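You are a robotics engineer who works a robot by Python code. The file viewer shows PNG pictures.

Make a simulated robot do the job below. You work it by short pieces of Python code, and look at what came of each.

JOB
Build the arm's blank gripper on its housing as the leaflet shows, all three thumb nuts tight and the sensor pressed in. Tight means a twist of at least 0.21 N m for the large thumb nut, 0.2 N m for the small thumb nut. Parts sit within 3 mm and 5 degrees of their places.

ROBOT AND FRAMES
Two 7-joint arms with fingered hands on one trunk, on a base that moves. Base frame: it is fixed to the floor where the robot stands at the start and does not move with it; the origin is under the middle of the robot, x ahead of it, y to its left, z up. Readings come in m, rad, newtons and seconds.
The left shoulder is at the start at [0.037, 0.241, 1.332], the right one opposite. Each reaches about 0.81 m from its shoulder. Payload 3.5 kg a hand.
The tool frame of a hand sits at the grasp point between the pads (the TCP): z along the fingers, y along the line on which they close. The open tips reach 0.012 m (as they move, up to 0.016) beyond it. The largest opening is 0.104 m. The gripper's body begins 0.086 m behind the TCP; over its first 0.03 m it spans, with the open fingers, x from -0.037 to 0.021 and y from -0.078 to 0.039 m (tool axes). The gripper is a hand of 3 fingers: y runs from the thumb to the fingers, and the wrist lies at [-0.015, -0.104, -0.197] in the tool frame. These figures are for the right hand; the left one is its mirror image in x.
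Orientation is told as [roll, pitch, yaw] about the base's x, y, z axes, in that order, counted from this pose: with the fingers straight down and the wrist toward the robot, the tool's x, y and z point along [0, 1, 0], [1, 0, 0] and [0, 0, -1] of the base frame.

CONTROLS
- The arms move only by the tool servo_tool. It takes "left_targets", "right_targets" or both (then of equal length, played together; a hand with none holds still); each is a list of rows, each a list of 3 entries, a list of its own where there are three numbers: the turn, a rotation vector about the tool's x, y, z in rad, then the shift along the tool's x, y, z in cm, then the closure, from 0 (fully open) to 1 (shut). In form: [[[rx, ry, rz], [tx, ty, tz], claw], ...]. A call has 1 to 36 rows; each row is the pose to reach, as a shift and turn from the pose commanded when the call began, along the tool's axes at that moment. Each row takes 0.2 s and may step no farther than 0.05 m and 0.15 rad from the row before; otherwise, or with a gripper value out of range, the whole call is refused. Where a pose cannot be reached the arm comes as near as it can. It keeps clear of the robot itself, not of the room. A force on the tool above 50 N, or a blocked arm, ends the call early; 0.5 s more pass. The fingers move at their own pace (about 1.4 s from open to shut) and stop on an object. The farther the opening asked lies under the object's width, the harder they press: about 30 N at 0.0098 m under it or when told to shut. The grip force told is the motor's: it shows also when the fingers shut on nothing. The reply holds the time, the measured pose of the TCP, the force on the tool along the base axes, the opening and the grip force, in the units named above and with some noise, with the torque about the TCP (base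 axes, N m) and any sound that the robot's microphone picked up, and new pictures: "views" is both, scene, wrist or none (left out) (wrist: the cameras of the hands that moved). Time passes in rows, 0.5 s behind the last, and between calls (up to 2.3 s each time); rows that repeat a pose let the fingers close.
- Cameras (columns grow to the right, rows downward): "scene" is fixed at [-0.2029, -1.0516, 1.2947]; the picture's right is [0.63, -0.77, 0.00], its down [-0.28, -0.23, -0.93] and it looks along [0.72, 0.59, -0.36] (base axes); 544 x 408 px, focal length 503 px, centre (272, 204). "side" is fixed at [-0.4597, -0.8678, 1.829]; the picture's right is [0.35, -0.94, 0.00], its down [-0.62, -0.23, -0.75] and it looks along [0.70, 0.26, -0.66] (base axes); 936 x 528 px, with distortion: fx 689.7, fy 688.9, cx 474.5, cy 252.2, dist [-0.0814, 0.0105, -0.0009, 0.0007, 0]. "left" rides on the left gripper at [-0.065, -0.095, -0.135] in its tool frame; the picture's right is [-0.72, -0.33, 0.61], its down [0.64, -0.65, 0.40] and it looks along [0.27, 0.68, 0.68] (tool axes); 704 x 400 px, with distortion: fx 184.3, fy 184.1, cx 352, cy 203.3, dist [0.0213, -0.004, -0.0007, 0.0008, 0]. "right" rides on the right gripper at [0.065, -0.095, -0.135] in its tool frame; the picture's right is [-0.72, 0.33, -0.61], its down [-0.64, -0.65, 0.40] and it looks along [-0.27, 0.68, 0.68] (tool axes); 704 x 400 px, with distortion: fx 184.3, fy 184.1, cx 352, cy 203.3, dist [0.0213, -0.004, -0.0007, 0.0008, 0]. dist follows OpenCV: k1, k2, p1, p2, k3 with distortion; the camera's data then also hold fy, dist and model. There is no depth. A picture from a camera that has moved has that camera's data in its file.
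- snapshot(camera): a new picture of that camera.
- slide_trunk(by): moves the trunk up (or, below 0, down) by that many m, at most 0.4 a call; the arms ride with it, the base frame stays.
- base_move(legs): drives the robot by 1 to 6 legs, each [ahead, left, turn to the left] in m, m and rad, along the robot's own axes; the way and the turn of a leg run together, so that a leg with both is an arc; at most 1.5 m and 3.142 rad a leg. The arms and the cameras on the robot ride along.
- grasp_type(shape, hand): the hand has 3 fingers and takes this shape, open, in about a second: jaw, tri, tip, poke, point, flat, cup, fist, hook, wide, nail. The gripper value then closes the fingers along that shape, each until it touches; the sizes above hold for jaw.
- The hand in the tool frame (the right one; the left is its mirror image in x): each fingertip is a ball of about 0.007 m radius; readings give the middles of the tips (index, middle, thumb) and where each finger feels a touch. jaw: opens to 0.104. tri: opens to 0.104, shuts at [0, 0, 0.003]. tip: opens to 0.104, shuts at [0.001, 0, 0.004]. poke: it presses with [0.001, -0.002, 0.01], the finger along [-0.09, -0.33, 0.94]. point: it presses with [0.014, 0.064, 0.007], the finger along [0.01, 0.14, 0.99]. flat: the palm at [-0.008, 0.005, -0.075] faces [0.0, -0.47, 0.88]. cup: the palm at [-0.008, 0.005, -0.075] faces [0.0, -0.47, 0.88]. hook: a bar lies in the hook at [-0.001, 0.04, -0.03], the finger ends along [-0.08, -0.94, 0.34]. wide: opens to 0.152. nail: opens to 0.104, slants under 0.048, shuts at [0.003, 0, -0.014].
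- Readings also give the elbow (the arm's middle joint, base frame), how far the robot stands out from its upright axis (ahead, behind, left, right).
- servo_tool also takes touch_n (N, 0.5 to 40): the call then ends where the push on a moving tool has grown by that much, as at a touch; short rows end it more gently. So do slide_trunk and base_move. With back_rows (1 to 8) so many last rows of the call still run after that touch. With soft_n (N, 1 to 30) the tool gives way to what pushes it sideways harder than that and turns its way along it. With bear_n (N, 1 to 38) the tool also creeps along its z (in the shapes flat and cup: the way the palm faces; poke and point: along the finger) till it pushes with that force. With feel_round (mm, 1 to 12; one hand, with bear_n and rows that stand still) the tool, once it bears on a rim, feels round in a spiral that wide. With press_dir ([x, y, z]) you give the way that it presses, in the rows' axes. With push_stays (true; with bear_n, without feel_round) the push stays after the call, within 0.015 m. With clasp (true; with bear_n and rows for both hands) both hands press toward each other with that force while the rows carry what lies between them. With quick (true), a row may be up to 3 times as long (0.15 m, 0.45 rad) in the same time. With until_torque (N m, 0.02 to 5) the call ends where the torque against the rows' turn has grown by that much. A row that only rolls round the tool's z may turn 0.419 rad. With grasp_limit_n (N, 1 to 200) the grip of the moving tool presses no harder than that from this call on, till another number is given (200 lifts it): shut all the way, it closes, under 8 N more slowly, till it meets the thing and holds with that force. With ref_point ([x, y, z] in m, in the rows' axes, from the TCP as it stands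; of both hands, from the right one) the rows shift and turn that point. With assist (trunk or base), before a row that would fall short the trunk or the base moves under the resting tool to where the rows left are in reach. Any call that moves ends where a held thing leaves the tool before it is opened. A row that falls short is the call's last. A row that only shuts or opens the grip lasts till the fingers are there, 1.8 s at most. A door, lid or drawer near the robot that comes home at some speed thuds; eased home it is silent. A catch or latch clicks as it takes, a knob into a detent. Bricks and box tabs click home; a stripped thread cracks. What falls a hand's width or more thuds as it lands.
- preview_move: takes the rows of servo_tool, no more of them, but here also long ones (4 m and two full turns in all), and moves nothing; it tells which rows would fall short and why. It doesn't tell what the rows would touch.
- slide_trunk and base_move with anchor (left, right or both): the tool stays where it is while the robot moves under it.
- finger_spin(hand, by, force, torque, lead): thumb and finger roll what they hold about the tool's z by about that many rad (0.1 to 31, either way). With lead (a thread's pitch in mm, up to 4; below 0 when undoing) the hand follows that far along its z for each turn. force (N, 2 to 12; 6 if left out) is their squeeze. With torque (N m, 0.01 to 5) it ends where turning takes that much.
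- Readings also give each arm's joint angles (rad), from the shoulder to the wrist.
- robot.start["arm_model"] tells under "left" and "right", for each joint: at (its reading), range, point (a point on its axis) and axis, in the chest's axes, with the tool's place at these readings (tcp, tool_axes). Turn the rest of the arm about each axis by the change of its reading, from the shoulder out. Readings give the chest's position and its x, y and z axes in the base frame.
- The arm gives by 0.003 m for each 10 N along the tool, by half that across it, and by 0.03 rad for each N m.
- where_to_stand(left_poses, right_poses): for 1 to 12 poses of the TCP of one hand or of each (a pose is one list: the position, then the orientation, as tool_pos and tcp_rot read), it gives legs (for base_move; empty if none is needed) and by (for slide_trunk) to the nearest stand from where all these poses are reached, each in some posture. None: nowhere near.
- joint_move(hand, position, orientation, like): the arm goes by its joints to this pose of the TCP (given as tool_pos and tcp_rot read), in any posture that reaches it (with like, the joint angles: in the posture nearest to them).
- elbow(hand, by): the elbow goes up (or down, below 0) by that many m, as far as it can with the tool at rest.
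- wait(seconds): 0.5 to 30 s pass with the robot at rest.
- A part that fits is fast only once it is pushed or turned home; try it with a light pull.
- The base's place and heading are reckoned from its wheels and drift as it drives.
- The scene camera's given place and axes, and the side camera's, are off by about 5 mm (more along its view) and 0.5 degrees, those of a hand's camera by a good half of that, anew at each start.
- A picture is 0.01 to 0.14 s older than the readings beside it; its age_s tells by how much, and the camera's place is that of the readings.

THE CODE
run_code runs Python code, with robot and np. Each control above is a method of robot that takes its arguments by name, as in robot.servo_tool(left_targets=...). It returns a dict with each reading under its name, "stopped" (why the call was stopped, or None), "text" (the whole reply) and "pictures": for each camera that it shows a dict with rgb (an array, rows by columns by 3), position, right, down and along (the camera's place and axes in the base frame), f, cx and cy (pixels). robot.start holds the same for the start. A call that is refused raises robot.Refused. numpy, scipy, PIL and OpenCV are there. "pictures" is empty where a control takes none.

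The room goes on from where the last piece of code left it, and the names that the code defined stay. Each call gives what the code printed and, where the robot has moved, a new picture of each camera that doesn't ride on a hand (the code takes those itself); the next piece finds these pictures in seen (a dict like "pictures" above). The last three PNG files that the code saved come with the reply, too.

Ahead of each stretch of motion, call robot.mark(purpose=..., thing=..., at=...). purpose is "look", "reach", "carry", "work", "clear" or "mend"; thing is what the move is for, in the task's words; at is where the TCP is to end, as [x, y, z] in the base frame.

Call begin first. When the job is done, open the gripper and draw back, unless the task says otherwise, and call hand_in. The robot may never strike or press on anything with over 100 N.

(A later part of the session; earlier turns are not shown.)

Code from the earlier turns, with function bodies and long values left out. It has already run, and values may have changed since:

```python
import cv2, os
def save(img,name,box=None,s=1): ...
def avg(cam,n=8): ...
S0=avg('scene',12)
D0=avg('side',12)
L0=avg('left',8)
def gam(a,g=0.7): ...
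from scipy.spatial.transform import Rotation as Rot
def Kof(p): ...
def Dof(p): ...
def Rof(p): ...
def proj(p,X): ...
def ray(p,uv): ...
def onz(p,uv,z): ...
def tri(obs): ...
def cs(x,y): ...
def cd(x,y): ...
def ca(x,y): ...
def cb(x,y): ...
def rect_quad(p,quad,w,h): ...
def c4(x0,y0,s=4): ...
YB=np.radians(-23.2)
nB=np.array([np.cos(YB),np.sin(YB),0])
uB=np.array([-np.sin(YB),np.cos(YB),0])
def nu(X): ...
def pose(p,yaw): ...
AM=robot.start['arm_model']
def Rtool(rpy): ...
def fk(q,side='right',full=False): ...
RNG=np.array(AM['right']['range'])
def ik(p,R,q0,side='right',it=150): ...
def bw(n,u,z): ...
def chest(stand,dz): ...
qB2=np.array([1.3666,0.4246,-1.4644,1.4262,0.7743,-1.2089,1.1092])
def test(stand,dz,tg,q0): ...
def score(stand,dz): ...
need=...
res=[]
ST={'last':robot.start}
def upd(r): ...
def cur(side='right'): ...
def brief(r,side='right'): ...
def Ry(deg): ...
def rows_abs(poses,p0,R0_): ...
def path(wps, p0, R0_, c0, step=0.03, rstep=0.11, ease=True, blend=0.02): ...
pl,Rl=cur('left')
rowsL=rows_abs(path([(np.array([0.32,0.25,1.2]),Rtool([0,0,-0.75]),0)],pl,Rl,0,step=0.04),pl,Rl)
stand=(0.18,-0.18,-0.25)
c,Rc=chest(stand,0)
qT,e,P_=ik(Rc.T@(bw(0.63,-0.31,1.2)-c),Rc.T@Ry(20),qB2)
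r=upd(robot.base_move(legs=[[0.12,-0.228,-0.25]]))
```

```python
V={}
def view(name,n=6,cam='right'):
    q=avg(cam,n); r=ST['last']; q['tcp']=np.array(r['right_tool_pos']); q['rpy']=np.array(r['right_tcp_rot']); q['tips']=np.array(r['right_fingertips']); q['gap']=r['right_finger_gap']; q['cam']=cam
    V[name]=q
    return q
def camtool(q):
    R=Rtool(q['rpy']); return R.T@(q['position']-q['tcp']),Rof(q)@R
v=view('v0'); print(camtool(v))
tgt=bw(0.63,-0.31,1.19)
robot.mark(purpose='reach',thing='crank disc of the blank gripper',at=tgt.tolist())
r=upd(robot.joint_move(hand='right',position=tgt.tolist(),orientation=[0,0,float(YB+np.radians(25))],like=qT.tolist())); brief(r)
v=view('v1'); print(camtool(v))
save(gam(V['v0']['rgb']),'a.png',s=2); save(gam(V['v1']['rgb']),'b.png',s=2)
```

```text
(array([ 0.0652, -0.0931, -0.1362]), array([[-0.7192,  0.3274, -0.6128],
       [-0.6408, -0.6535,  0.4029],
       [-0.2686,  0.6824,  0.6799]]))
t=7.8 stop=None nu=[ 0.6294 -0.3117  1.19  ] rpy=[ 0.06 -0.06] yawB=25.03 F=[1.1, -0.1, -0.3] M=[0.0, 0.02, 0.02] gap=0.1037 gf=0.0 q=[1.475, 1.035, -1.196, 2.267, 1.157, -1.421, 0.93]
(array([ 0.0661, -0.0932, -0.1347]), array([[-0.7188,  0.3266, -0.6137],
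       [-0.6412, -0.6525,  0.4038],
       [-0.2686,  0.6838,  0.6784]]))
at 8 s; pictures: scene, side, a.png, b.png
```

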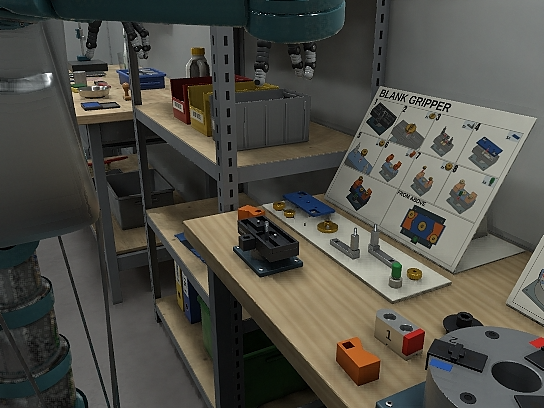

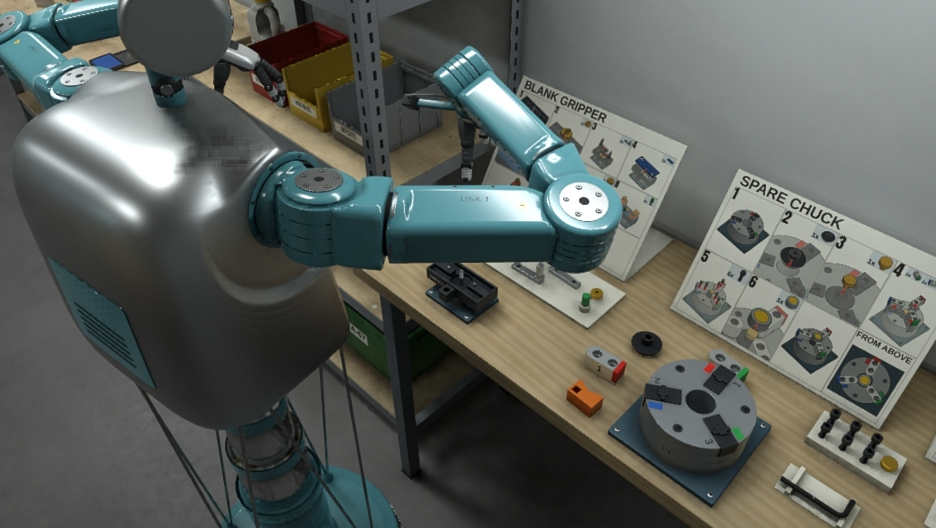

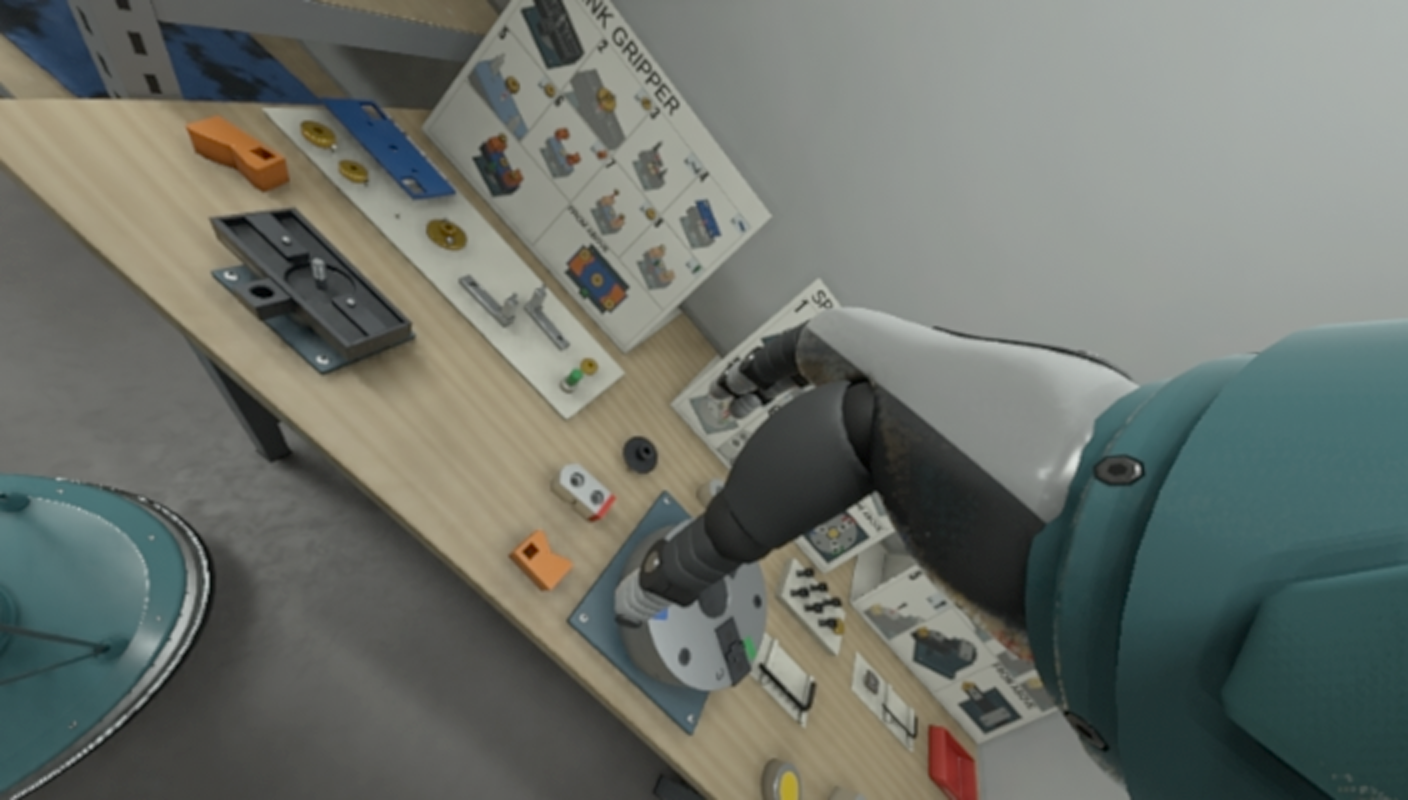

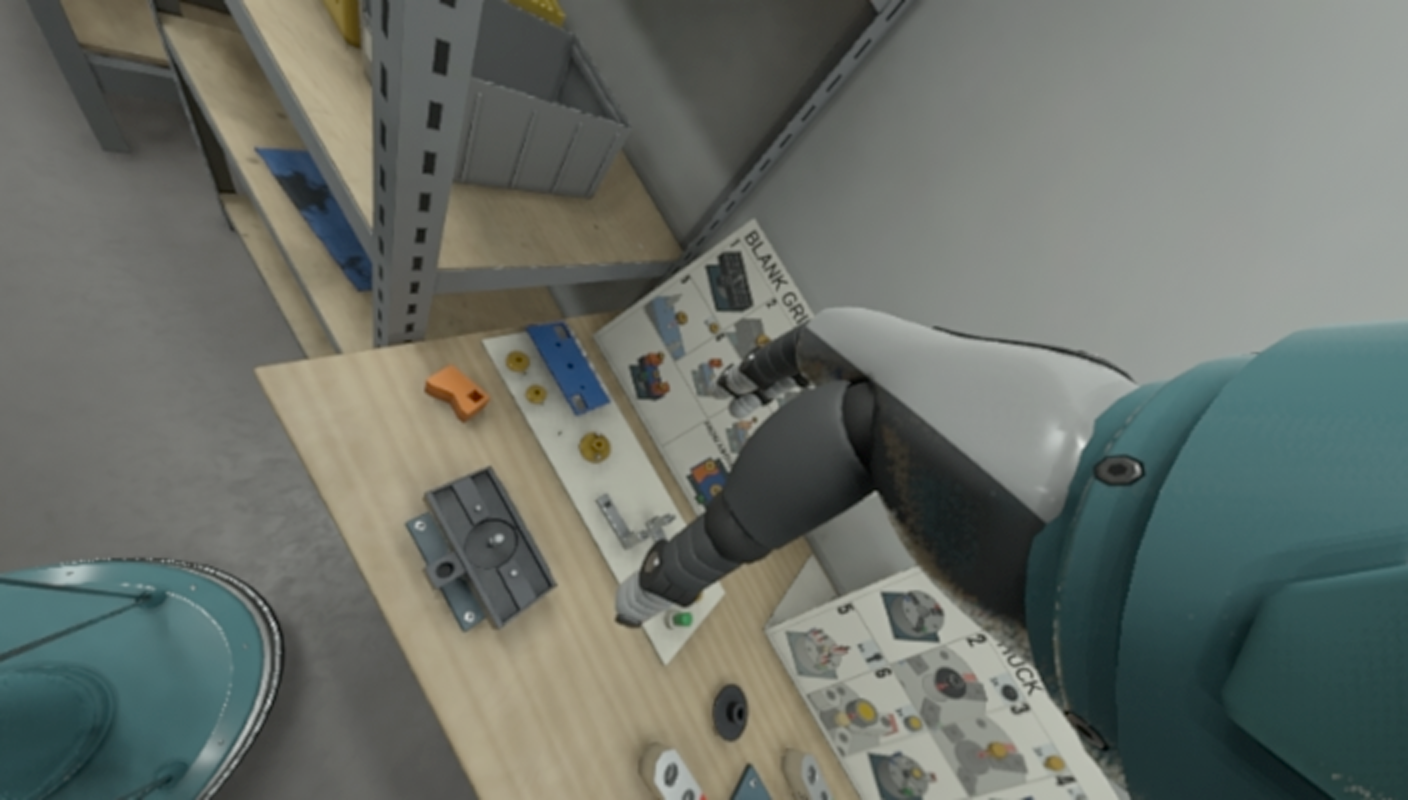

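```python
robot.mark(purpose='reach',thing='crank disc of the blank gripper',at=bw(0.63,-0.31,1.02).tolist())
r=upd(robot.slide_trunk(by=-0.17)); brief(r); print(r['chest position'],r['chest axes'],r['left_tool_pos'],r['robot x, y, heading'])
v=view('v2',10); print(camtool(v))
save(gam(V['v2']['rgb']),'a.png',s=2); save(gam(V['v2']['rgb']),'b.png',(130,110,400,400),5)
```

```text
t=10.5 stop=None nu=[ 0.6298 -0.3107  1.0197] rpy=[-0.06  0.17] yawB=24.86 F=[-0.6, -1.0, -0.3] M=[-0.02, -0.01, 0.02] gap=0.1037 gf=0.1 q=[1.258, 0.977, -0.778, 2.423, 1.126, -1.672, 0.932]
    the left hand was carried 0.02 m aside
[0.147, -0.2532, 1.1638] [[0.9572, -0.2388, -0.1637], [0.2421, 0.9703, 0.0], [0.1588, -0.0396, 0.9865]] [0.4802, -0.0769, 1.0038] [0.0875, -0.2379, -0.24]
(array([ 0.0635, -0.0943, -0.136 ]), array([[-0.7183,  0.3278, -0.6137],
       [-0.6418, -0.6527,  0.4026],
       [-0.2685,  0.683 ,  0.6792]]))
at 10 s; pictures: scene, side, a.png, b.png
```

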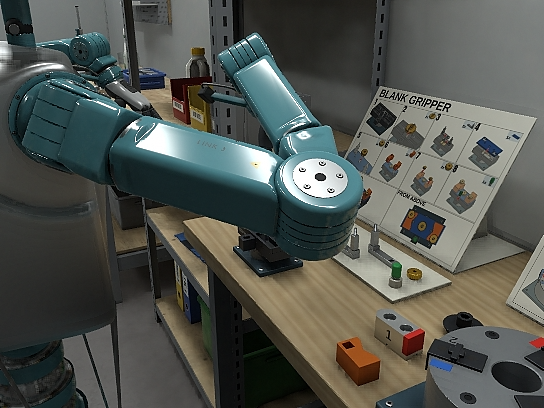

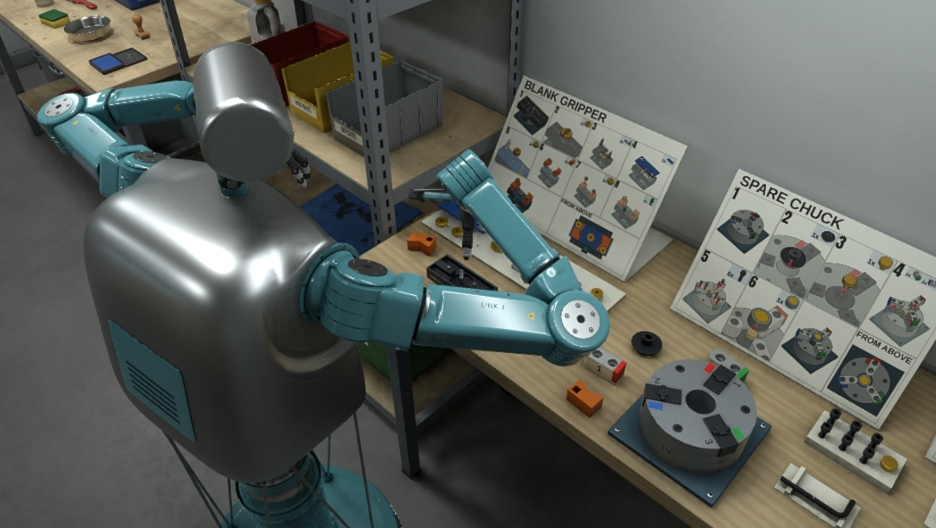

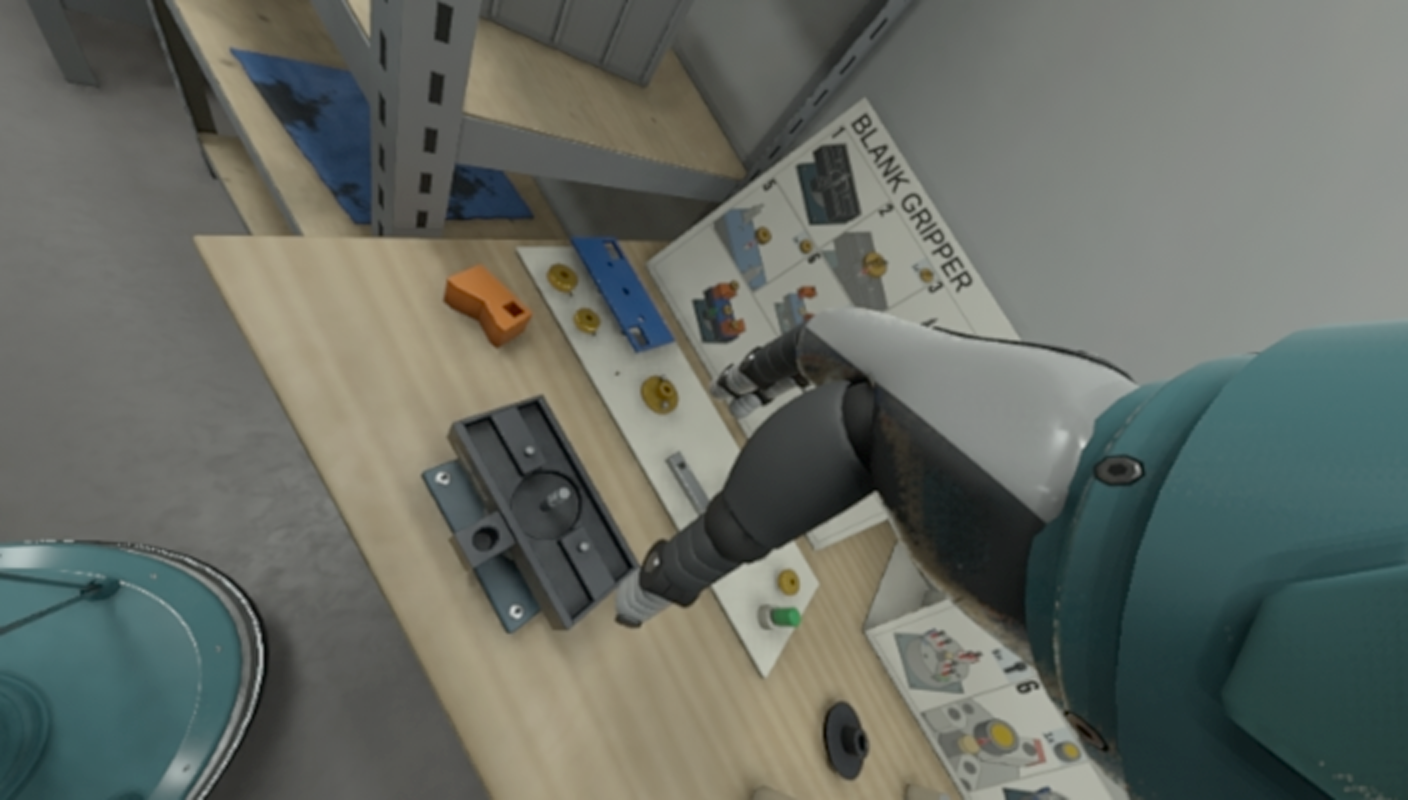

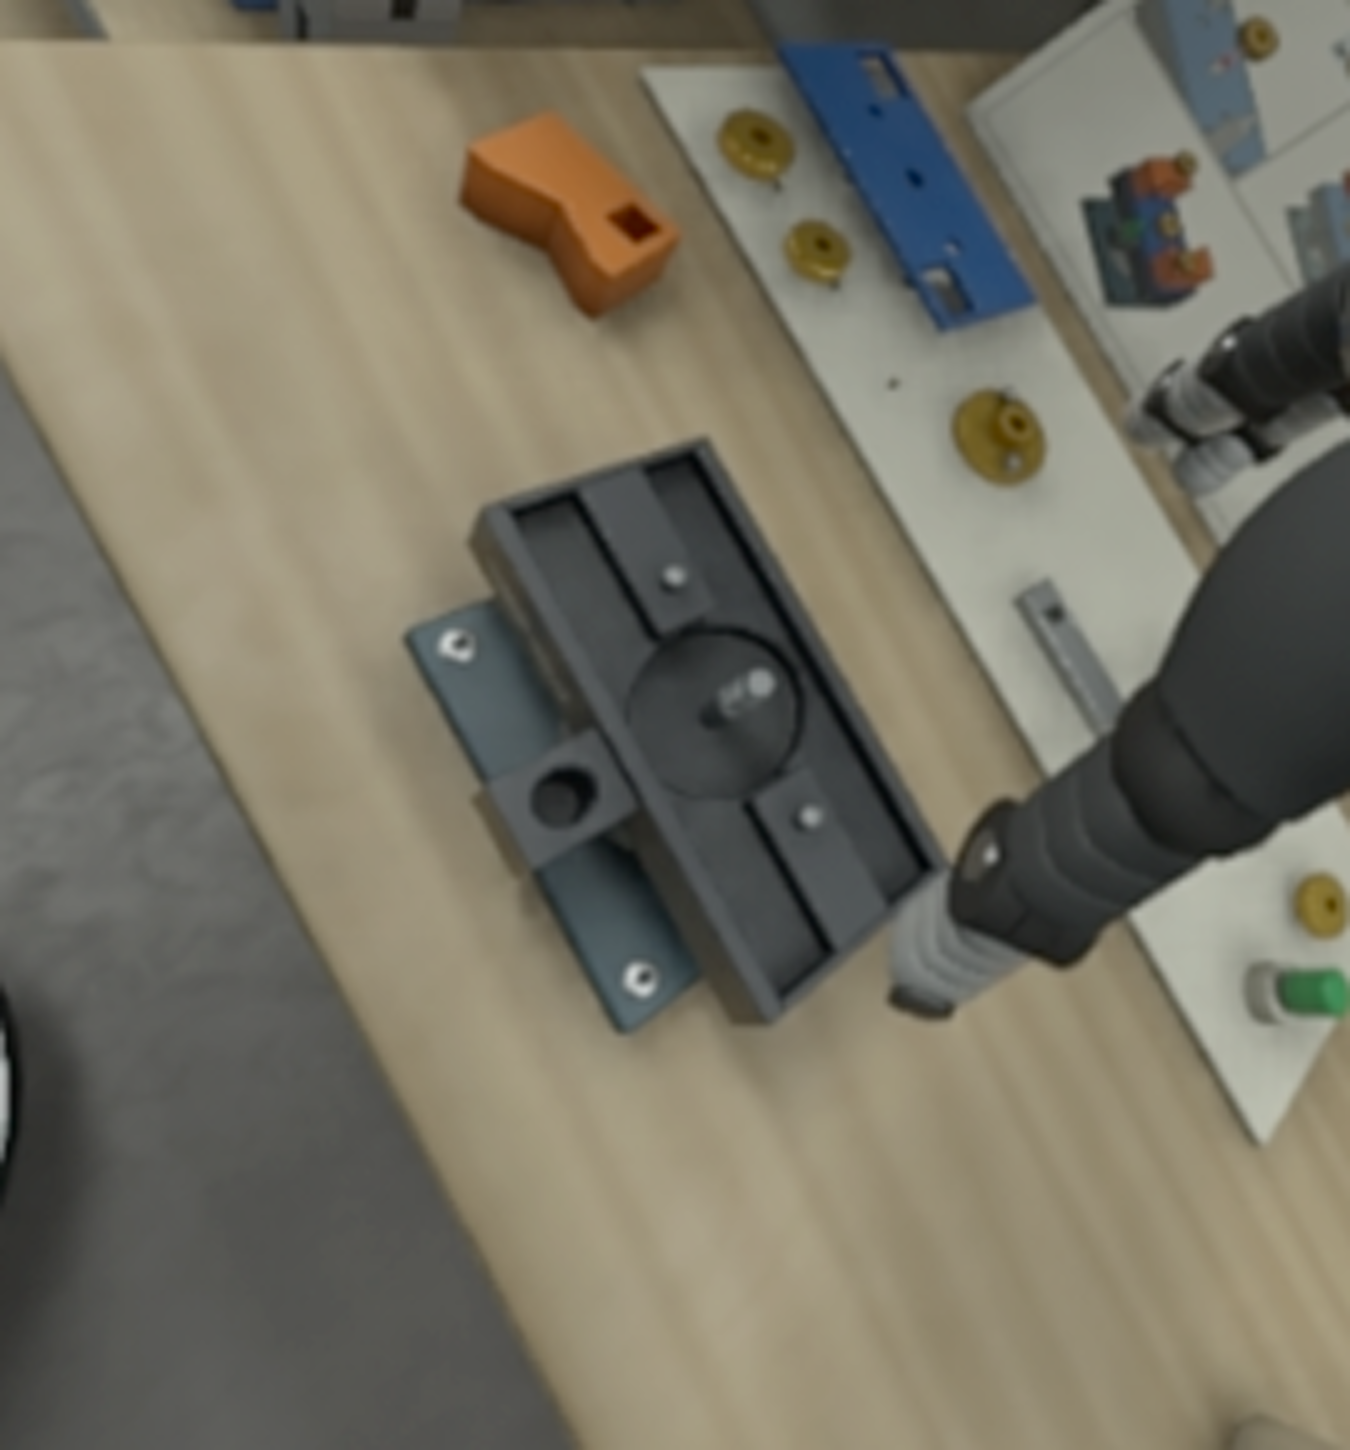

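```python
def chest_now():
    r=ST['last']; return np.array(r['chest position']),np.array(r['chest axes']).T
def test2(c,Rc,need):
    for (n,u,z),yaws in need:
        q=np.array(ST['last']['right_joint angles']); s=''
        for y in yaws:
            q,e,P=ik(Rc.T@(bw(n,u,z)-c),Rc.T@Ry(y),q,it=80)
            mg=np.minimum(q-RNG[:,0],RNG[:,1]-q)
            s+=f' {y}:'+(f'ok(m{mg.min():.2f}j{mg.argmin()+1},el{q[3]:.2f},j6 {q[5]:.1f},ez{(Rc@P[3]+c)[2]:.2f})' if e<1e-3 else f'X{e*1000:.0f}')
        print((n,u,z),s)
c,Rc=chest_now(); x,R_=fk(ST['last']['right_joint angles']); print(Rc@x+c,cur()[0])
test2(c,Rc,need+[((0.565,-0.295,0.95),[0,30,60]),((0.765,-0.256,0.885),[60,100,120,146])])
p0,R0_=cur()
for tg_ in [(0.605,-0.295,0.99,0),(0.605,-0.295,0.92,0),(0.59,-0.35,0.99,0),(0.59,-0.35,0.94,0)]:
    print(tg_,robot.preview_move(right_targets=rows_abs(path([(bw(*tg_[:3]),Ry(tg_[3]),0)],p0,R0_,0),p0,R0_))['text'].split('\n')[:-1])
```

```text
[ 0.4556 -0.5346  1.0196] [ 0.4565 -0.5337  1.0197]
(0.605, -0.295, 0.92)  0:X1 45:ok(m0.07j4,el2.44,j6 -1.1,ez1.11) 90:ok(m0.38j4,el2.14,j6 -1.0,ez1.11)
(0.605, -0.295, 0.99)  0:X5 45:ok(m0.07j4,el2.45,j6 -1.2,ez1.15) 90:ok(m0.37j4,el2.14,j6 -1.2,ez1.14)
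(0.765, -0.256, 0.885)  0:ok(m0.45j6,el1.83,j6 -1.6,ez1.03) 45:ok(m0.79j4,el1.72,j6 -1.1,ez1.05) 90:ok(m0.74j6,el1.30,j6 -1.3,ez1.06) 110:ok(m0.52j6,el1.05,j6 -1.5,ez1.07)
(0.78, -0.39, 0.9)  0:ok(m0.63j6,el1.88,j6 -1.4,ez1.05)
(0.787, -0.141, 0.885)  0:ok(m0.46j6,el1.46,j6 -1.5,ez1.04)
(0.782, -0.494, 0.88)  0:ok(m0.71j4,el1.80,j6 -1.1,ez1.07)
(0.729, -0.113, 0.88)  20:ok(m0.54j6,el1.68,j6 -1.5,ez1.02)
(0.66, -0.13, 0.88)  0:ok(m0.15j6,el1.91,j6 -1.9,ez1.01) 90:ok(m0.82j4,el1.69,j6 -1.0,ez1.07)
(0.57, -0.63, 0.88)  0:ok(m0.27j4,el2.24,j6 -0.3,ez1.26) 90:ok(m0.56j2,el1.60,j6 1.0,ez1.26)
(0.565, -0.295, 0.95)  0:X63 30:X69 60:X2
(0.765, -0.256, 0.885)  60:ok(m0.88j6,el1.61,j6 -1.1,ez1.04) 100:ok(m0.59j6,el1.18,j6 -1.4,ez1.06) 120:ok(m0.38j6,el0.90,j6 -1.6,ez1.07) 146:ok(m0.10j6,el0.29,j6 -1.9,ez1.11)
(0.605, -0.295, 0.99, 0) ['right hand would fall short: row 4, 5 (row 4: joint 4 at its end (1 is at the shoulder); short by 0.006 m and 0.052 rad; the last pose is in reach with the trunk moved by 0.05 m; with assist the robot looks for a place from which the rows are in reach)']
(0.605, -0.295, 0.92, 0) ['right hand would fall short: row 4 (row 4: joint 4 at its end (1 is at the shoulder); short by 0.018 m and 0.07 rad; the last pose is in reach with the trunk moved by 0.05 m; with assist the robot looks for a place from which the rows are in reach)']
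(0.59, -0.35, 0.99, 0) ['right hand would fall short: row 3, 4, 5 (row 3: joint 4 at its end (1 is at the shoulder); short by 0.017 m and 0.105 rad; the last pose is in reach with the trunk moved by 0.1 m; with assist the robot looks for a place from which the rows are in reach)']
(0.59, -0.35, 0.94, 0) ['right hand would fall short: row 2, 3, 4, 5 (row 2: joint 4 at its end (1 is at the shoulder); short by 0.005 m and 0.017 rad; the last pose is in reach with the trunk moved by 0.1 m; with assist the robot looks for a place from which the rows are in reach)']
at 10 s; pictures: scene, side
```

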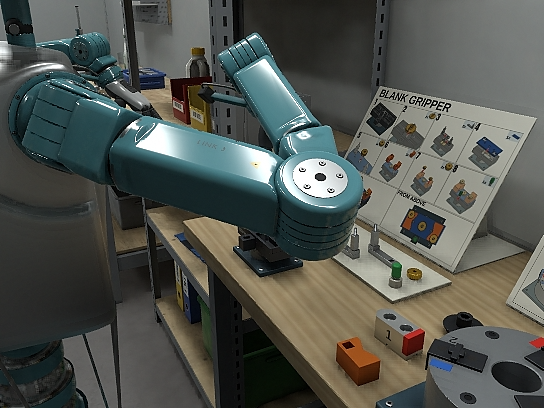

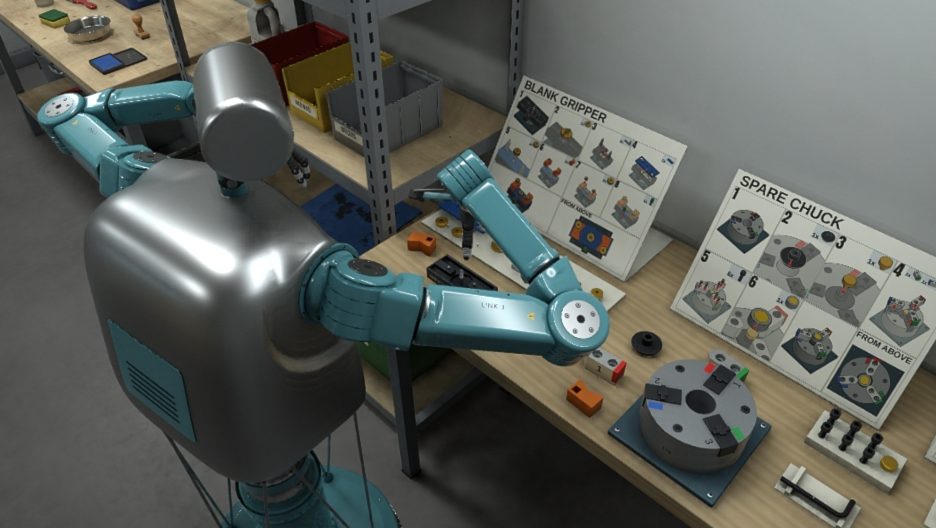

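```python
need2=[((0.605,-0.295,0.92),[0,45,90]),((0.59,-0.35,0.99),[0,20,90]),((0.62,-0.24,0.99),[0,90]),((0.565,-0.295,0.95),[30,60]),((0.765,-0.256,0.885),[0,60,100,115]),((0.78,-0.39,0.9),[0]),((0.787,-0.141,0.885),[0]),((0.782,-0.494,0.88),[0]),((0.729,-0.113,0.88),[20]),((0.66,-0.13,0.88),[0,90]),((0.57,-0.63,0.88),[0,90])]
for dn,du in [(-0.06,0),(-0.08,-0.02)]:
    print(dn,du); test2(c+dn*nB+du*uB,Rc,need2)
```

```text
-0.06 0
(0.605, -0.295, 0.92)  0:ok(m0.21j4,el2.31,j6 -1.8,ez1.05) 45:ok(m0.31j4,el2.21,j6 -1.1,ez1.08) 90:ok(m0.64j4,el1.88,j6 -1.2,ez1.08)
(0.59, -0.35, 0.99)  0:ok(m0.09j4,el2.43,j6 -1.7,ez1.12) 20:ok(m0.12j4,el2.40,j6 -1.4,ez1.13) 90:ok(m0.57j4,el1.94,j6 -1.3,ez1.12)
(0.62, -0.24, 0.99)  0:ok(m0.25j6,el2.17,j6 -1.8,ez1.14) 90:ok(m0.72j4,el1.79,j6 -1.2,ez1.13)
(0.565, -0.295, 0.95)  30:ok(m0.07j4,el2.44,j6 -1.5,ez1.07) 60:ok(m0.23j4,el2.29,j6 -1.2,ez1.08)
(0.765, -0.256, 0.885)  0:ok(m0.57j6,el1.54,j6 -1.4,ez1.04) 60:ok(m0.91j6,el1.26,j6 -1.1,ez1.06) 100:ok(m0.53j6,el0.57,j6 -1.5,ez1.09) 115:X13
(0.78, -0.39, 0.9)  0:ok(m0.70j6,el1.59,j6 -1.3,ez1.05)
(0.787, -0.141, 0.885)  0:ok(m0.54j2,el1.12,j6 -1.4,ez1.06)
(0.782, -0.494, 0.88)  0:ok(m0.89j6,el1.50,j6 -1.1,ez1.06)
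(0.729, -0.113, 0.88)  20:ok(m0.64j2,el1.41,j6 -1.3,ez1.04)
(0.66, -0.13, 0.88)  0:ok(m0.30j6,el1.71,j6 -1.7,ez1.02) 90:ok(m0.82j2,el1.39,j6 -1.1,ez1.06)
(0.57, -0.63, 0.88)  0:ok(m0.43j4,el2.09,j6 -0.4,ez1.24) 90:ok(m0.60j5,el1.36,j6 -1.4,ez1.15)
-0.08 -0.02
(0.605, -0.295, 0.92)  0:ok(m0.26j6,el2.20,j6 -1.7,ez1.05) 45:ok(m0.40j4,el2.11,j6 -1.2,ez1.08) 90:ok(m0.74j4,el1.78,j6 -1.2,ez1.08)
(0.59, -0.35, 0.99)  0:ok(m0.18j4,el2.33,j6 -1.7,ez1.12) 20:ok(m0.20j4,el2.31,j6 -1.4,ez1.13) 90:ok(m0.66j4,el1.86,j6 -1.3,ez1.12)
(0.62, -0.24, 0.99)  0:ok(m0.26j6,el2.05,j6 -1.7,ez1.14) 90:ok(m0.78j6,el1.67,j6 -1.2,ez1.13)
(0.565, -0.295, 0.95)  30:ok(m0.17j4,el2.35,j6 -1.5,ez1.06) 60:ok(m0.32j4,el2.20,j6 -1.2,ez1.08)
(0.765, -0.256, 0.885)  0:ok(m0.61j6,el1.40,j6 -1.4,ez1.04) 60:ok(m0.88j2,el1.10,j6 -1.1,ez1.06) 100:X10 115:X32
(0.78, -0.39, 0.9)  0:ok(m0.71j6,el1.48,j6 -1.3,ez1.05)
(0.787, -0.141, 0.885)  0:ok(m0.42j2,el0.88,j6 -1.3,ez1.07)
(0.782, -0.494, 0.88)  0:ok(m0.87j6,el1.41,j6 -1.1,ez1.05)
(0.729, -0.113, 0.88)  20:ok(m0.54j2,el1.23,j6 -1.3,ez1.05)
(0.66, -0.13, 0.88)  0:ok(m0.36j6,el1.56,j6 -1.6,ez1.03) 90:ok(m0.72j2,el1.22,j6 -1.1,ez1.06)
(0.57, -0.63, 0.88)  0:ok(m0.43j4,el2.08,j6 -0.5,ez1.22) 90:ok(m0.61j6,el1.35,j6 -1.4,ez1.13)
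at 10 s; pictures: none, as the robot has not moved
```

```python
def ortho(p,center,z,half=(0.04,0.04),res=0.0001,g=0.7,interp=cv2.INTER_CUBIC):
    # top view in bench axes: image up = +n, image left = +u
    w=int(2*half[1]/res); h=int(2*half[0]/res)
    uu,nn=np.meshgrid(center[1]+half[1]-(np.arange(w)+.5)*res,center[0]+half[0]-(np.arange(h)+.5)*res)
    X=nn.reshape(-1,1)*nB+uu.reshape(-1,1)*uB+np.array([0,0,z]); m=proj(p,X).astype(np.float32)
    src=p['rgbf'] if 'rgbf' in p else p['rgb'].astype(np.float32)
    o=cv2.remap(src,m[:,0].reshape(h,w),m[:,1].reshape(h,w),interp)
    return gam(np.clip(o,0,255),g)
def grid(img,center,half,res,stepm=0.01,col=(255,0,0)):
    img=img.copy(); h,w=img.shape[:2]
    for n in np.arange(np.ceil((center[0]-half[0])/stepm),np.floor((center[0]+half[0])/stepm)+1)*stepm:
        y=int(round((center[0]+half[0]-n)/res-.5)); cv2.putText(img,f'{n*1000:.0f}',(2,y-2),0,0.4,col,1)
        for u in np.arange(np.ceil((center[1]-half[1])/stepm),np.floor((center[1]+half[1])/stepm)+1)*stepm:
            x=int(round((center[1]+half[1]-u)/res-.5)); cv2.drawMarker(img,(x,y),col,cv2.MARKER_CROSS,5,1); 
            cv2.putText(img,f'{u*1000:.0f}',(x-15,h-4),0,0.4,col,1)
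    return img
def og(p,center,z,half=(0.04,0.04),res=0.0001,g=0.7,stepm=0.01): return grid(ortho(p,center,z,half,res,g),center,half,res,stepm)
ims=[og(p,(0.77,-0.25),0.882,(0.04,0.04),0.00016) for p in (V['v0'],V['v1'],V['v2'],D0,S0,L0)]
save(np.vstack([np.hstack(ims[:3]),np.hstack(ims[3:])]),'a.png')
```

```text
at 10 s; pictures: a.png
```

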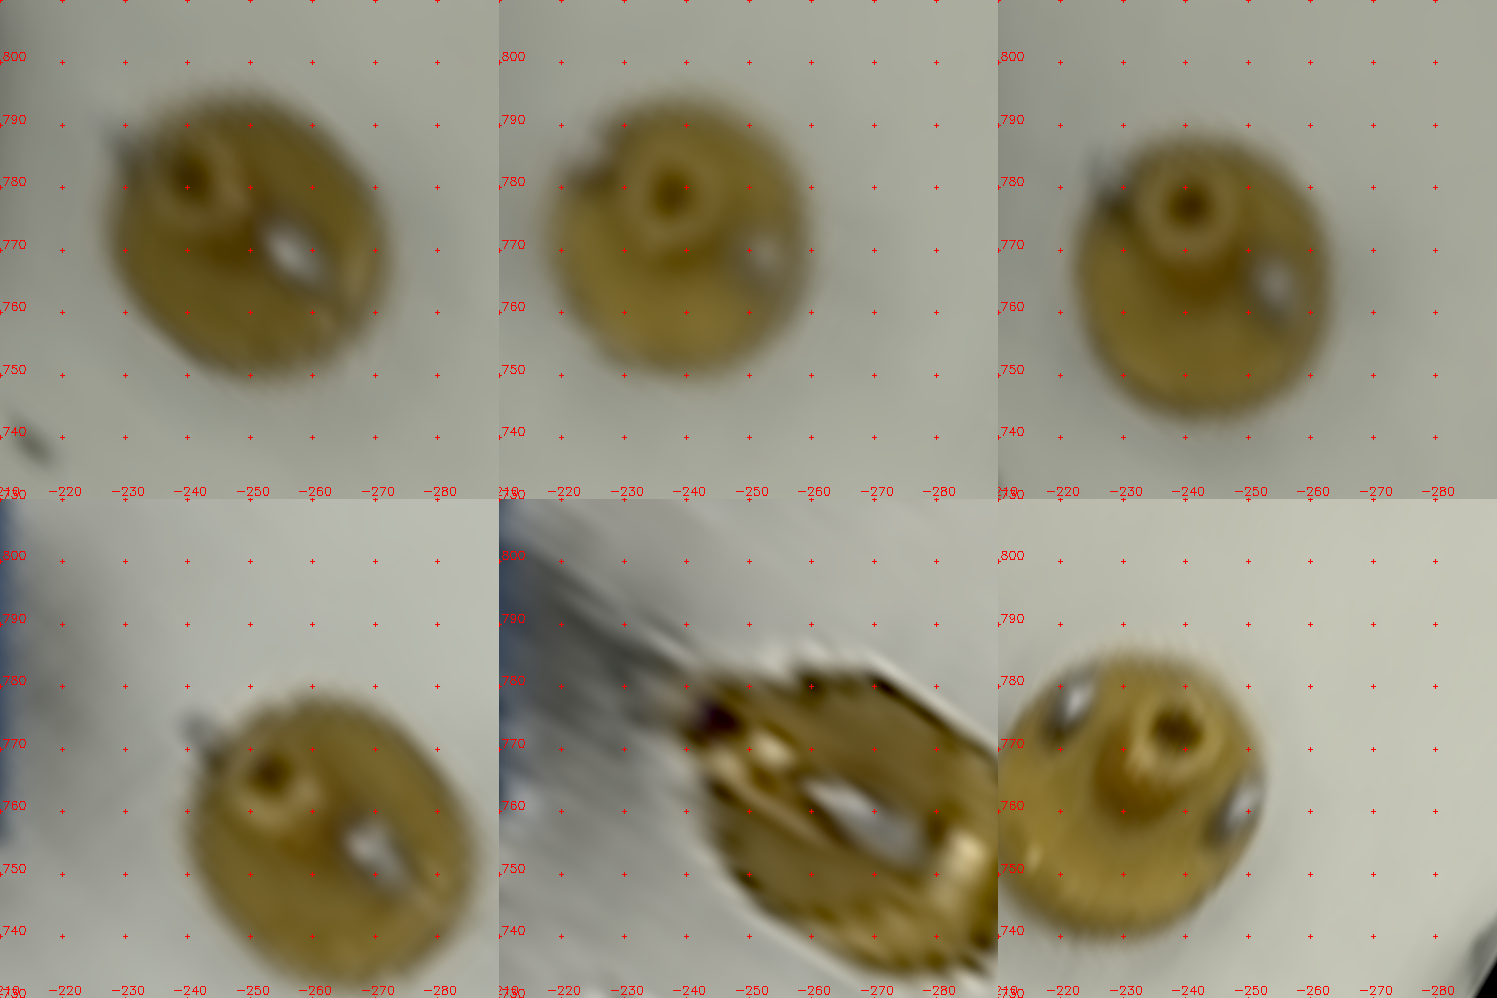

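```python
robot.mark(purpose='reach',thing='crank disc of the blank gripper',at=cur()[0].tolist())
r=upd(robot.base_move(legs=[[-0.059,0.01,0]],anchor='right')); brief(r); print(r['chest position'],r['robot x, y, heading'])
r=upd(robot.grasp_type(shape='tip',hand='right')); brief(r); print(r['right_fingertips'])
v=view('v3',10); print(camtool(v))
save(gam(V['v3']['rgb']),'a.png',s=2)
```

```text
t=12.5 stop=None nu=[ 0.6297 -0.3099  1.0205] rpy=[-0.11  0.17] yawB=24.98 F=[-0.5, 0.0, -0.1] M=[0.01, -0.05, -0.02] gap=0.1037 gf=0.1 q=[1.278, 0.916, -0.803, 2.192, 1.08, -1.606, 0.766]
[0.0931, -0.2283, 1.1642] [0.0397, -0.2142, -0.242]
t=13.4 stop=None nu=[ 0.6298 -0.3099  1.0202] rpy=[-0.11  0.17] yawB=24.98 F=[0.7, 0.2, 0.7] M=[0.04, 0.02, 0.0] gap=0.0979 gf=0.0 q=[1.278, 0.916, -0.803, 2.192, 1.08, -1.606, 0.766]
[[0.0002, 0.0582, 0.0029], [-0.0086, -0.0027, -0.0422], [0.0004, -0.0578, 0.0025]]
(array([ 0.0627, -0.0946, -0.1356]), array([[-0.7192,  0.3268, -0.6131],
       [-0.6406, -0.6537,  0.403 ],
       [-0.2691,  0.6826,  0.6795]]))
at 15 s; pictures: scene, side, a.png
```

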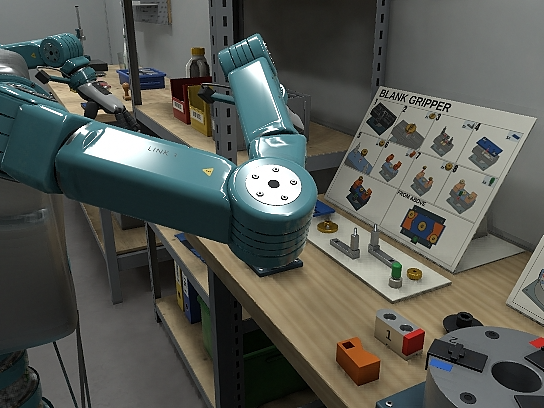

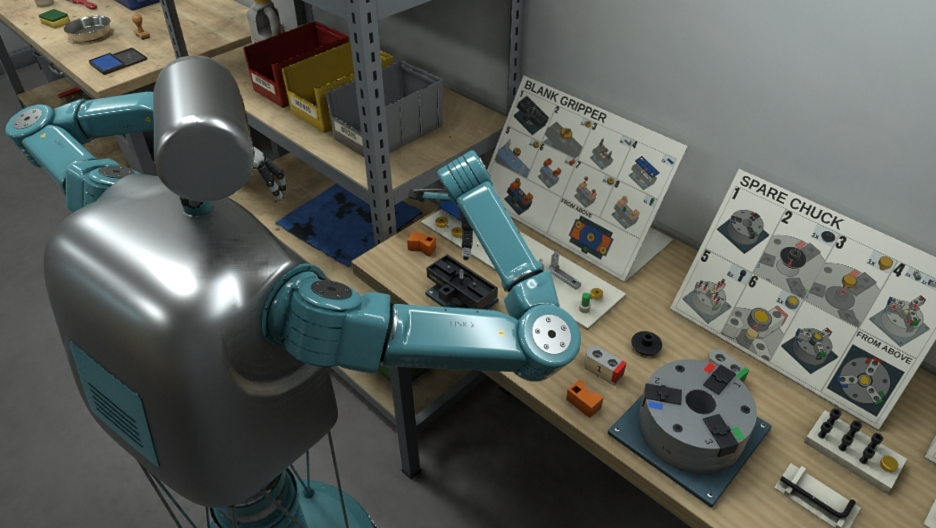

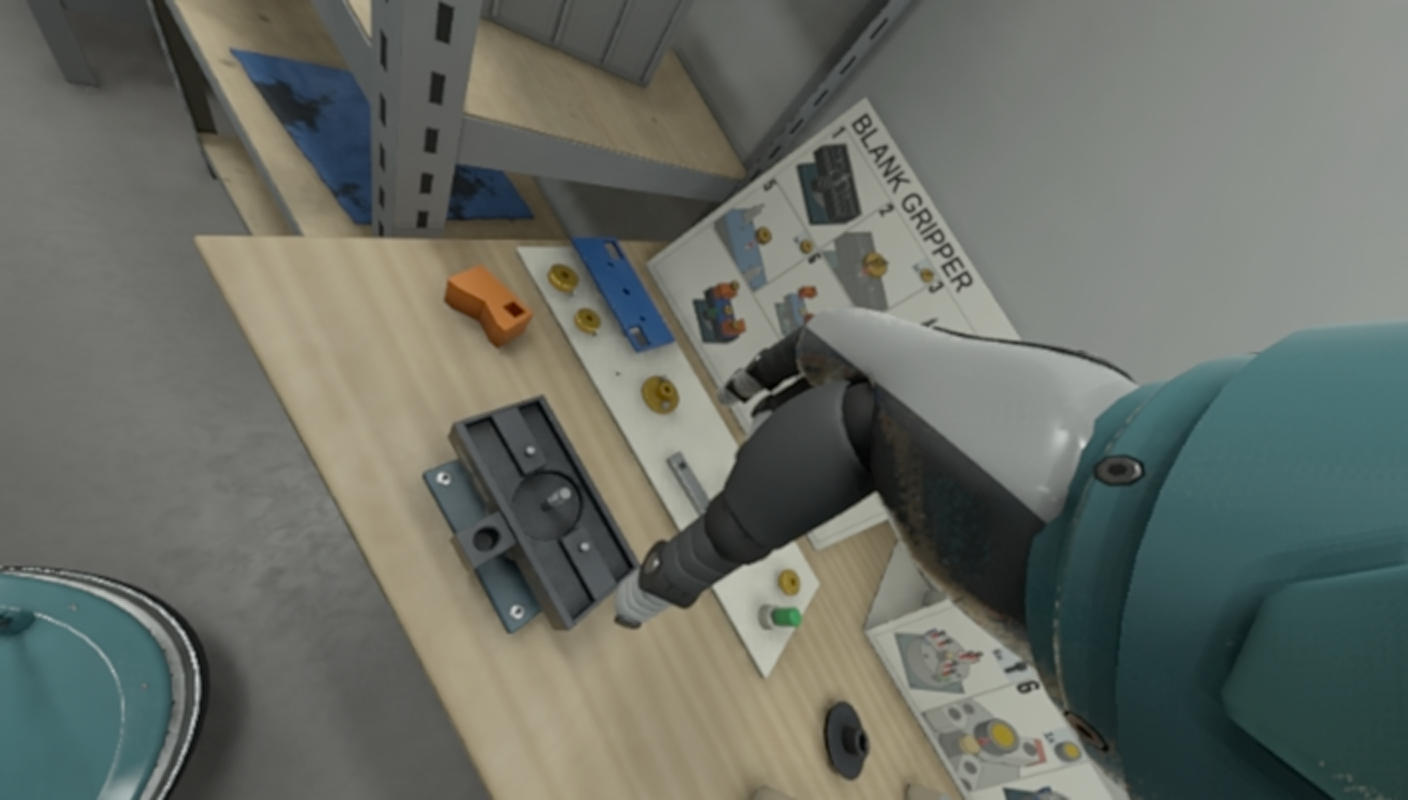

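```python
CL={'c':0.0}
def plan(wps,**kw):
    p0,R0_=cur(); return rows_abs(path(wps,p0,R0_,CL['c'],**kw),p0,R0_)
def prev(rows):
    t=robot.preview_move(right_targets=rows); print(len(rows),t['text'].split('\n')[:-1]); return t
def go(rows,**kw):
    r=upd(robot.servo_tool(right_targets=rows,**kw)); CL['c']=rows[-1][2]; brief(r); return r
f5=c4(130,110,5)
hub,e=tri([(V['v0'],proj(V['v0'],bw(0.781,-0.2403,0.882))[0]),(V['v1'],proj(V['v1'],bw(0.7788,-0.2377,0.882))[0]),(V['v2'],proj(V['v2'],bw(0.7772,-0.2405,0.882))[0])]); print(nu(hub),e)
print(V['v2']['position'],V['v3']['position'])
for y in (103,107):
    t=prev(plan([(bw(0.775,-0.241,0.93),Ry(y),0.68),(bw(0.775,-0.241,0.88),Ry(y),0.68)]))
print(t.keys())
```

```text
[ 0.7819 -0.2384  0.8782] [array([-0.5,  0.4]), array([0.5, 0.2]), array([ 0. , -0.7])]
[ 0.3608 -0.4728  1.1559] [ 0.3607 -0.473   1.156 ]
16 ['right hand would fall short: row 15, 16 (row 15: the arm is stretched; short by 0.026 m and 0.0 rad; the last pose is in reach with the trunk moved by -0.15 m; with assist the robot looks for a place from which the rows are in reach)']
16 ['right hand would fall short: row 14, 15, 16 (row 14: the arm is stretched; short by 0.008 m and 0.035 rad; the last pose is in reach with the trunk moved by -0.15 m; with assist the robot looks for a place from which the rows are in reach)']
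dict_keys(['stopped', 'text', 'right hand would fall short', 'right fingertips at the last pose, as now bent (base frame)', 'pictures'])
at 17 s; pictures: scene, side
```

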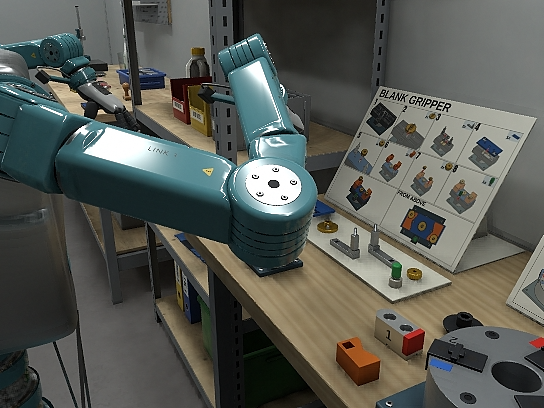

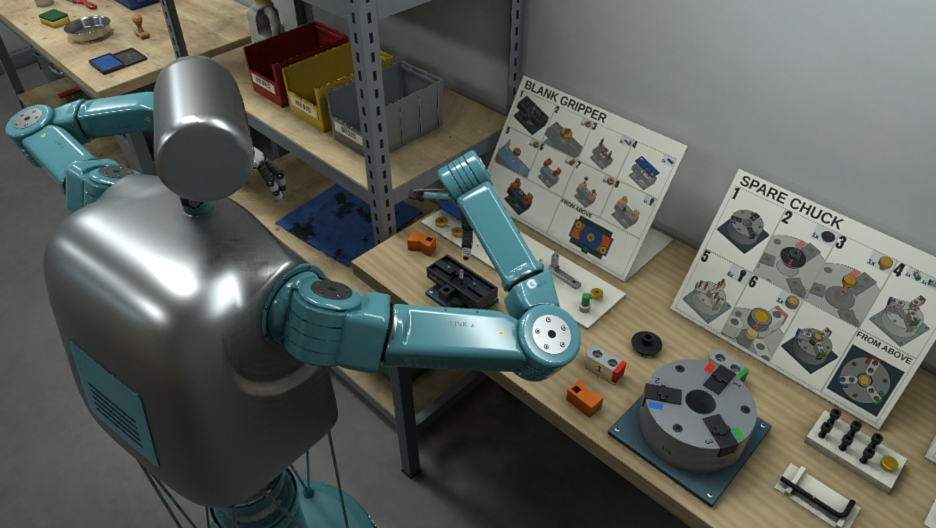

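```python
c,Rc=chest_now()
test2(c,Rc,[((0.615,-0.28,0.92),[0,-20,-35,-45,-55,-70,-90]),((0.615,-0.28,0.97),[0,-20,-35,-45,-55,-70,-90]),((0.78,-0.24,0.88),[10,0,-20,-32])])
for y in (10,0,-15):
    p0,R0_=cur()
    rows=plan([(bw(0.78,-0.24,0.93),Ry(y),0.68),(bw(0.78,-0.24,0.88),Ry(y),0.68),(bw(0.78,-0.24,0.96),Ry(y),0.68),(bw(0.615,-0.28,0.97),Ry(y-58),0.68),(bw(0.615,-0.28,0.91),Ry(y-58),0.68)])
    prev(rows)
```

```text
(0.615, -0.28, 0.92)  0:ok(m0.25j6,el2.25,j6 -1.8,ez1.05) -20:ok(m0.07j6,el2.19,j6 -1.9,ez1.08) -35:ok(m0.00j6,el2.10,j6 -2.0,ez1.11) -45:ok(m0.00j6,el2.03,j6 -2.0,ez1.13) -55:ok(m0.00j6,el1.95,j6 -2.0,ez1.15) -70:ok(m0.00j6,el1.83,j6 -2.0,ez1.16) -90:ok(m0.01j7,el1.65,j6 -2.0,ez1.18)
(0.615, -0.28, 0.97)  0:ok(m0.25j4,el2.27,j6 -1.7,ez1.11) -20:ok(m0.11j6,el2.20,j6 -1.9,ez1.14) -35:ok(m0.05j6,el2.11,j6 -2.0,ez1.17) -45:ok(m0.03j6,el2.04,j6 -2.0,ez1.19) -55:ok(m0.03j6,el1.96,j6 -2.0,ez1.20) -70:ok(m0.04j6,el1.84,j6 -2.0,ez1.22) -90:ok(m0.04j7,el1.66,j6 -2.0,ez1.23)
(0.78, -0.24, 0.88)  10:ok(m0.71j6,el1.45,j6 -1.3,ez1.04) 0:ok(m0.60j6,el1.44,j6 -1.4,ez1.04) -20:ok(m0.40j6,el1.35,j6 -1.6,ez1.03) -32:ok(m0.30j6,el1.26,j6 -1.7,ez1.04)
23 ['every row is in reach']
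23 ['every row is in reach']
23 ['every row is in reach']
at 19 s; pictures: scene, side
```

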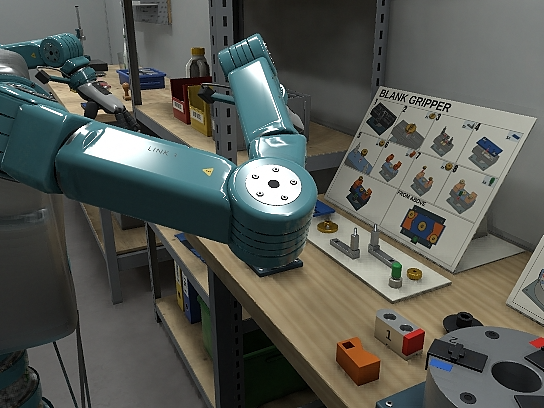

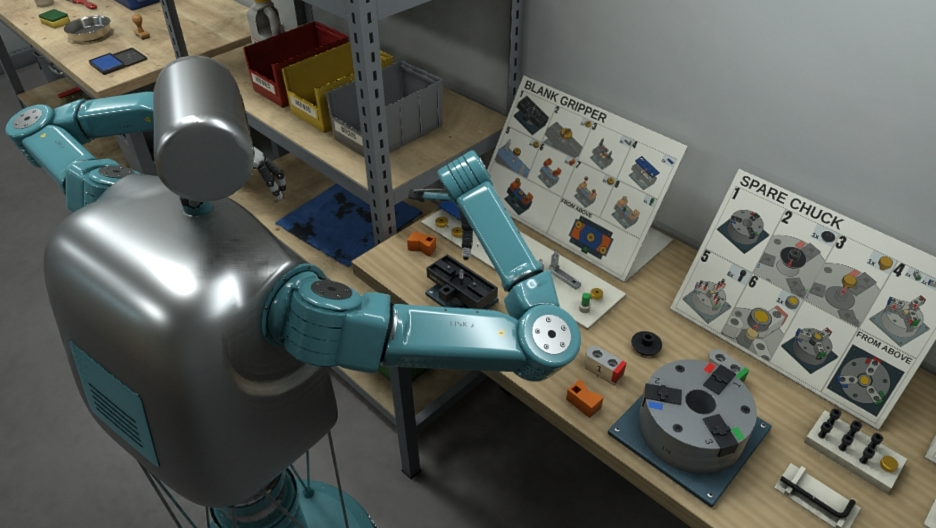

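```python
tgt=bw(0.779,-0.24,0.92)
robot.mark(purpose='reach',thing='crank disc',at=tgt.tolist())
r=go(plan([(bw(0.76,-0.248,0.96),Ry(5),0.66),(tgt,Ry(3),0.7)]),views='wrist')
print(r['right_fingertips']); q=dict(r['pictures']['right']); q['tcp']=np.array(r['right_tool_pos']); q['rpy']=r['right_tcp_rot']; print(camtool(q)[0],q['position'])
v=view('v4',12); print(camtool(v),v['position'])
save(gam(V['v4']['rgb']),'a.png',s=2); save(gam(V['v4']['rgb']),'b.png',(270,170,420,310),9)
```

```text
t=21.3 stop=None nu=[ 0.7786 -0.2393  0.9213] rpy=[-0.23  0.06] yawB=3.20 F=[-1.0, 1.2, 0.0] M=[0.02, 0.01, -0.03] gap=0.0288 gf=0.0 q=[1.29, 0.456, -1.016, 1.471, 0.609, -1.452, 0.899]
    right joints allow a turn about the tool's z of: [1.396, -1.571]
[[0.0004, 0.0156, 0.0018], [-0.0089, -0.0036, -0.0484], [0.001, -0.0159, 0.0006]]
[ 0.0641 -0.0928 -0.1346] [ 0.5564 -0.4343  1.0557]
(array([ 0.0641, -0.0928, -0.1346]), array([[-0.7172,  0.3278, -0.615 ],
       [-0.6436, -0.65  ,  0.4041],
       [-0.2673,  0.6856,  0.6771]])) [ 0.5564 -0.4343  1.0557]
at 21 s; pictures: scene, side, a.png, b.png
```

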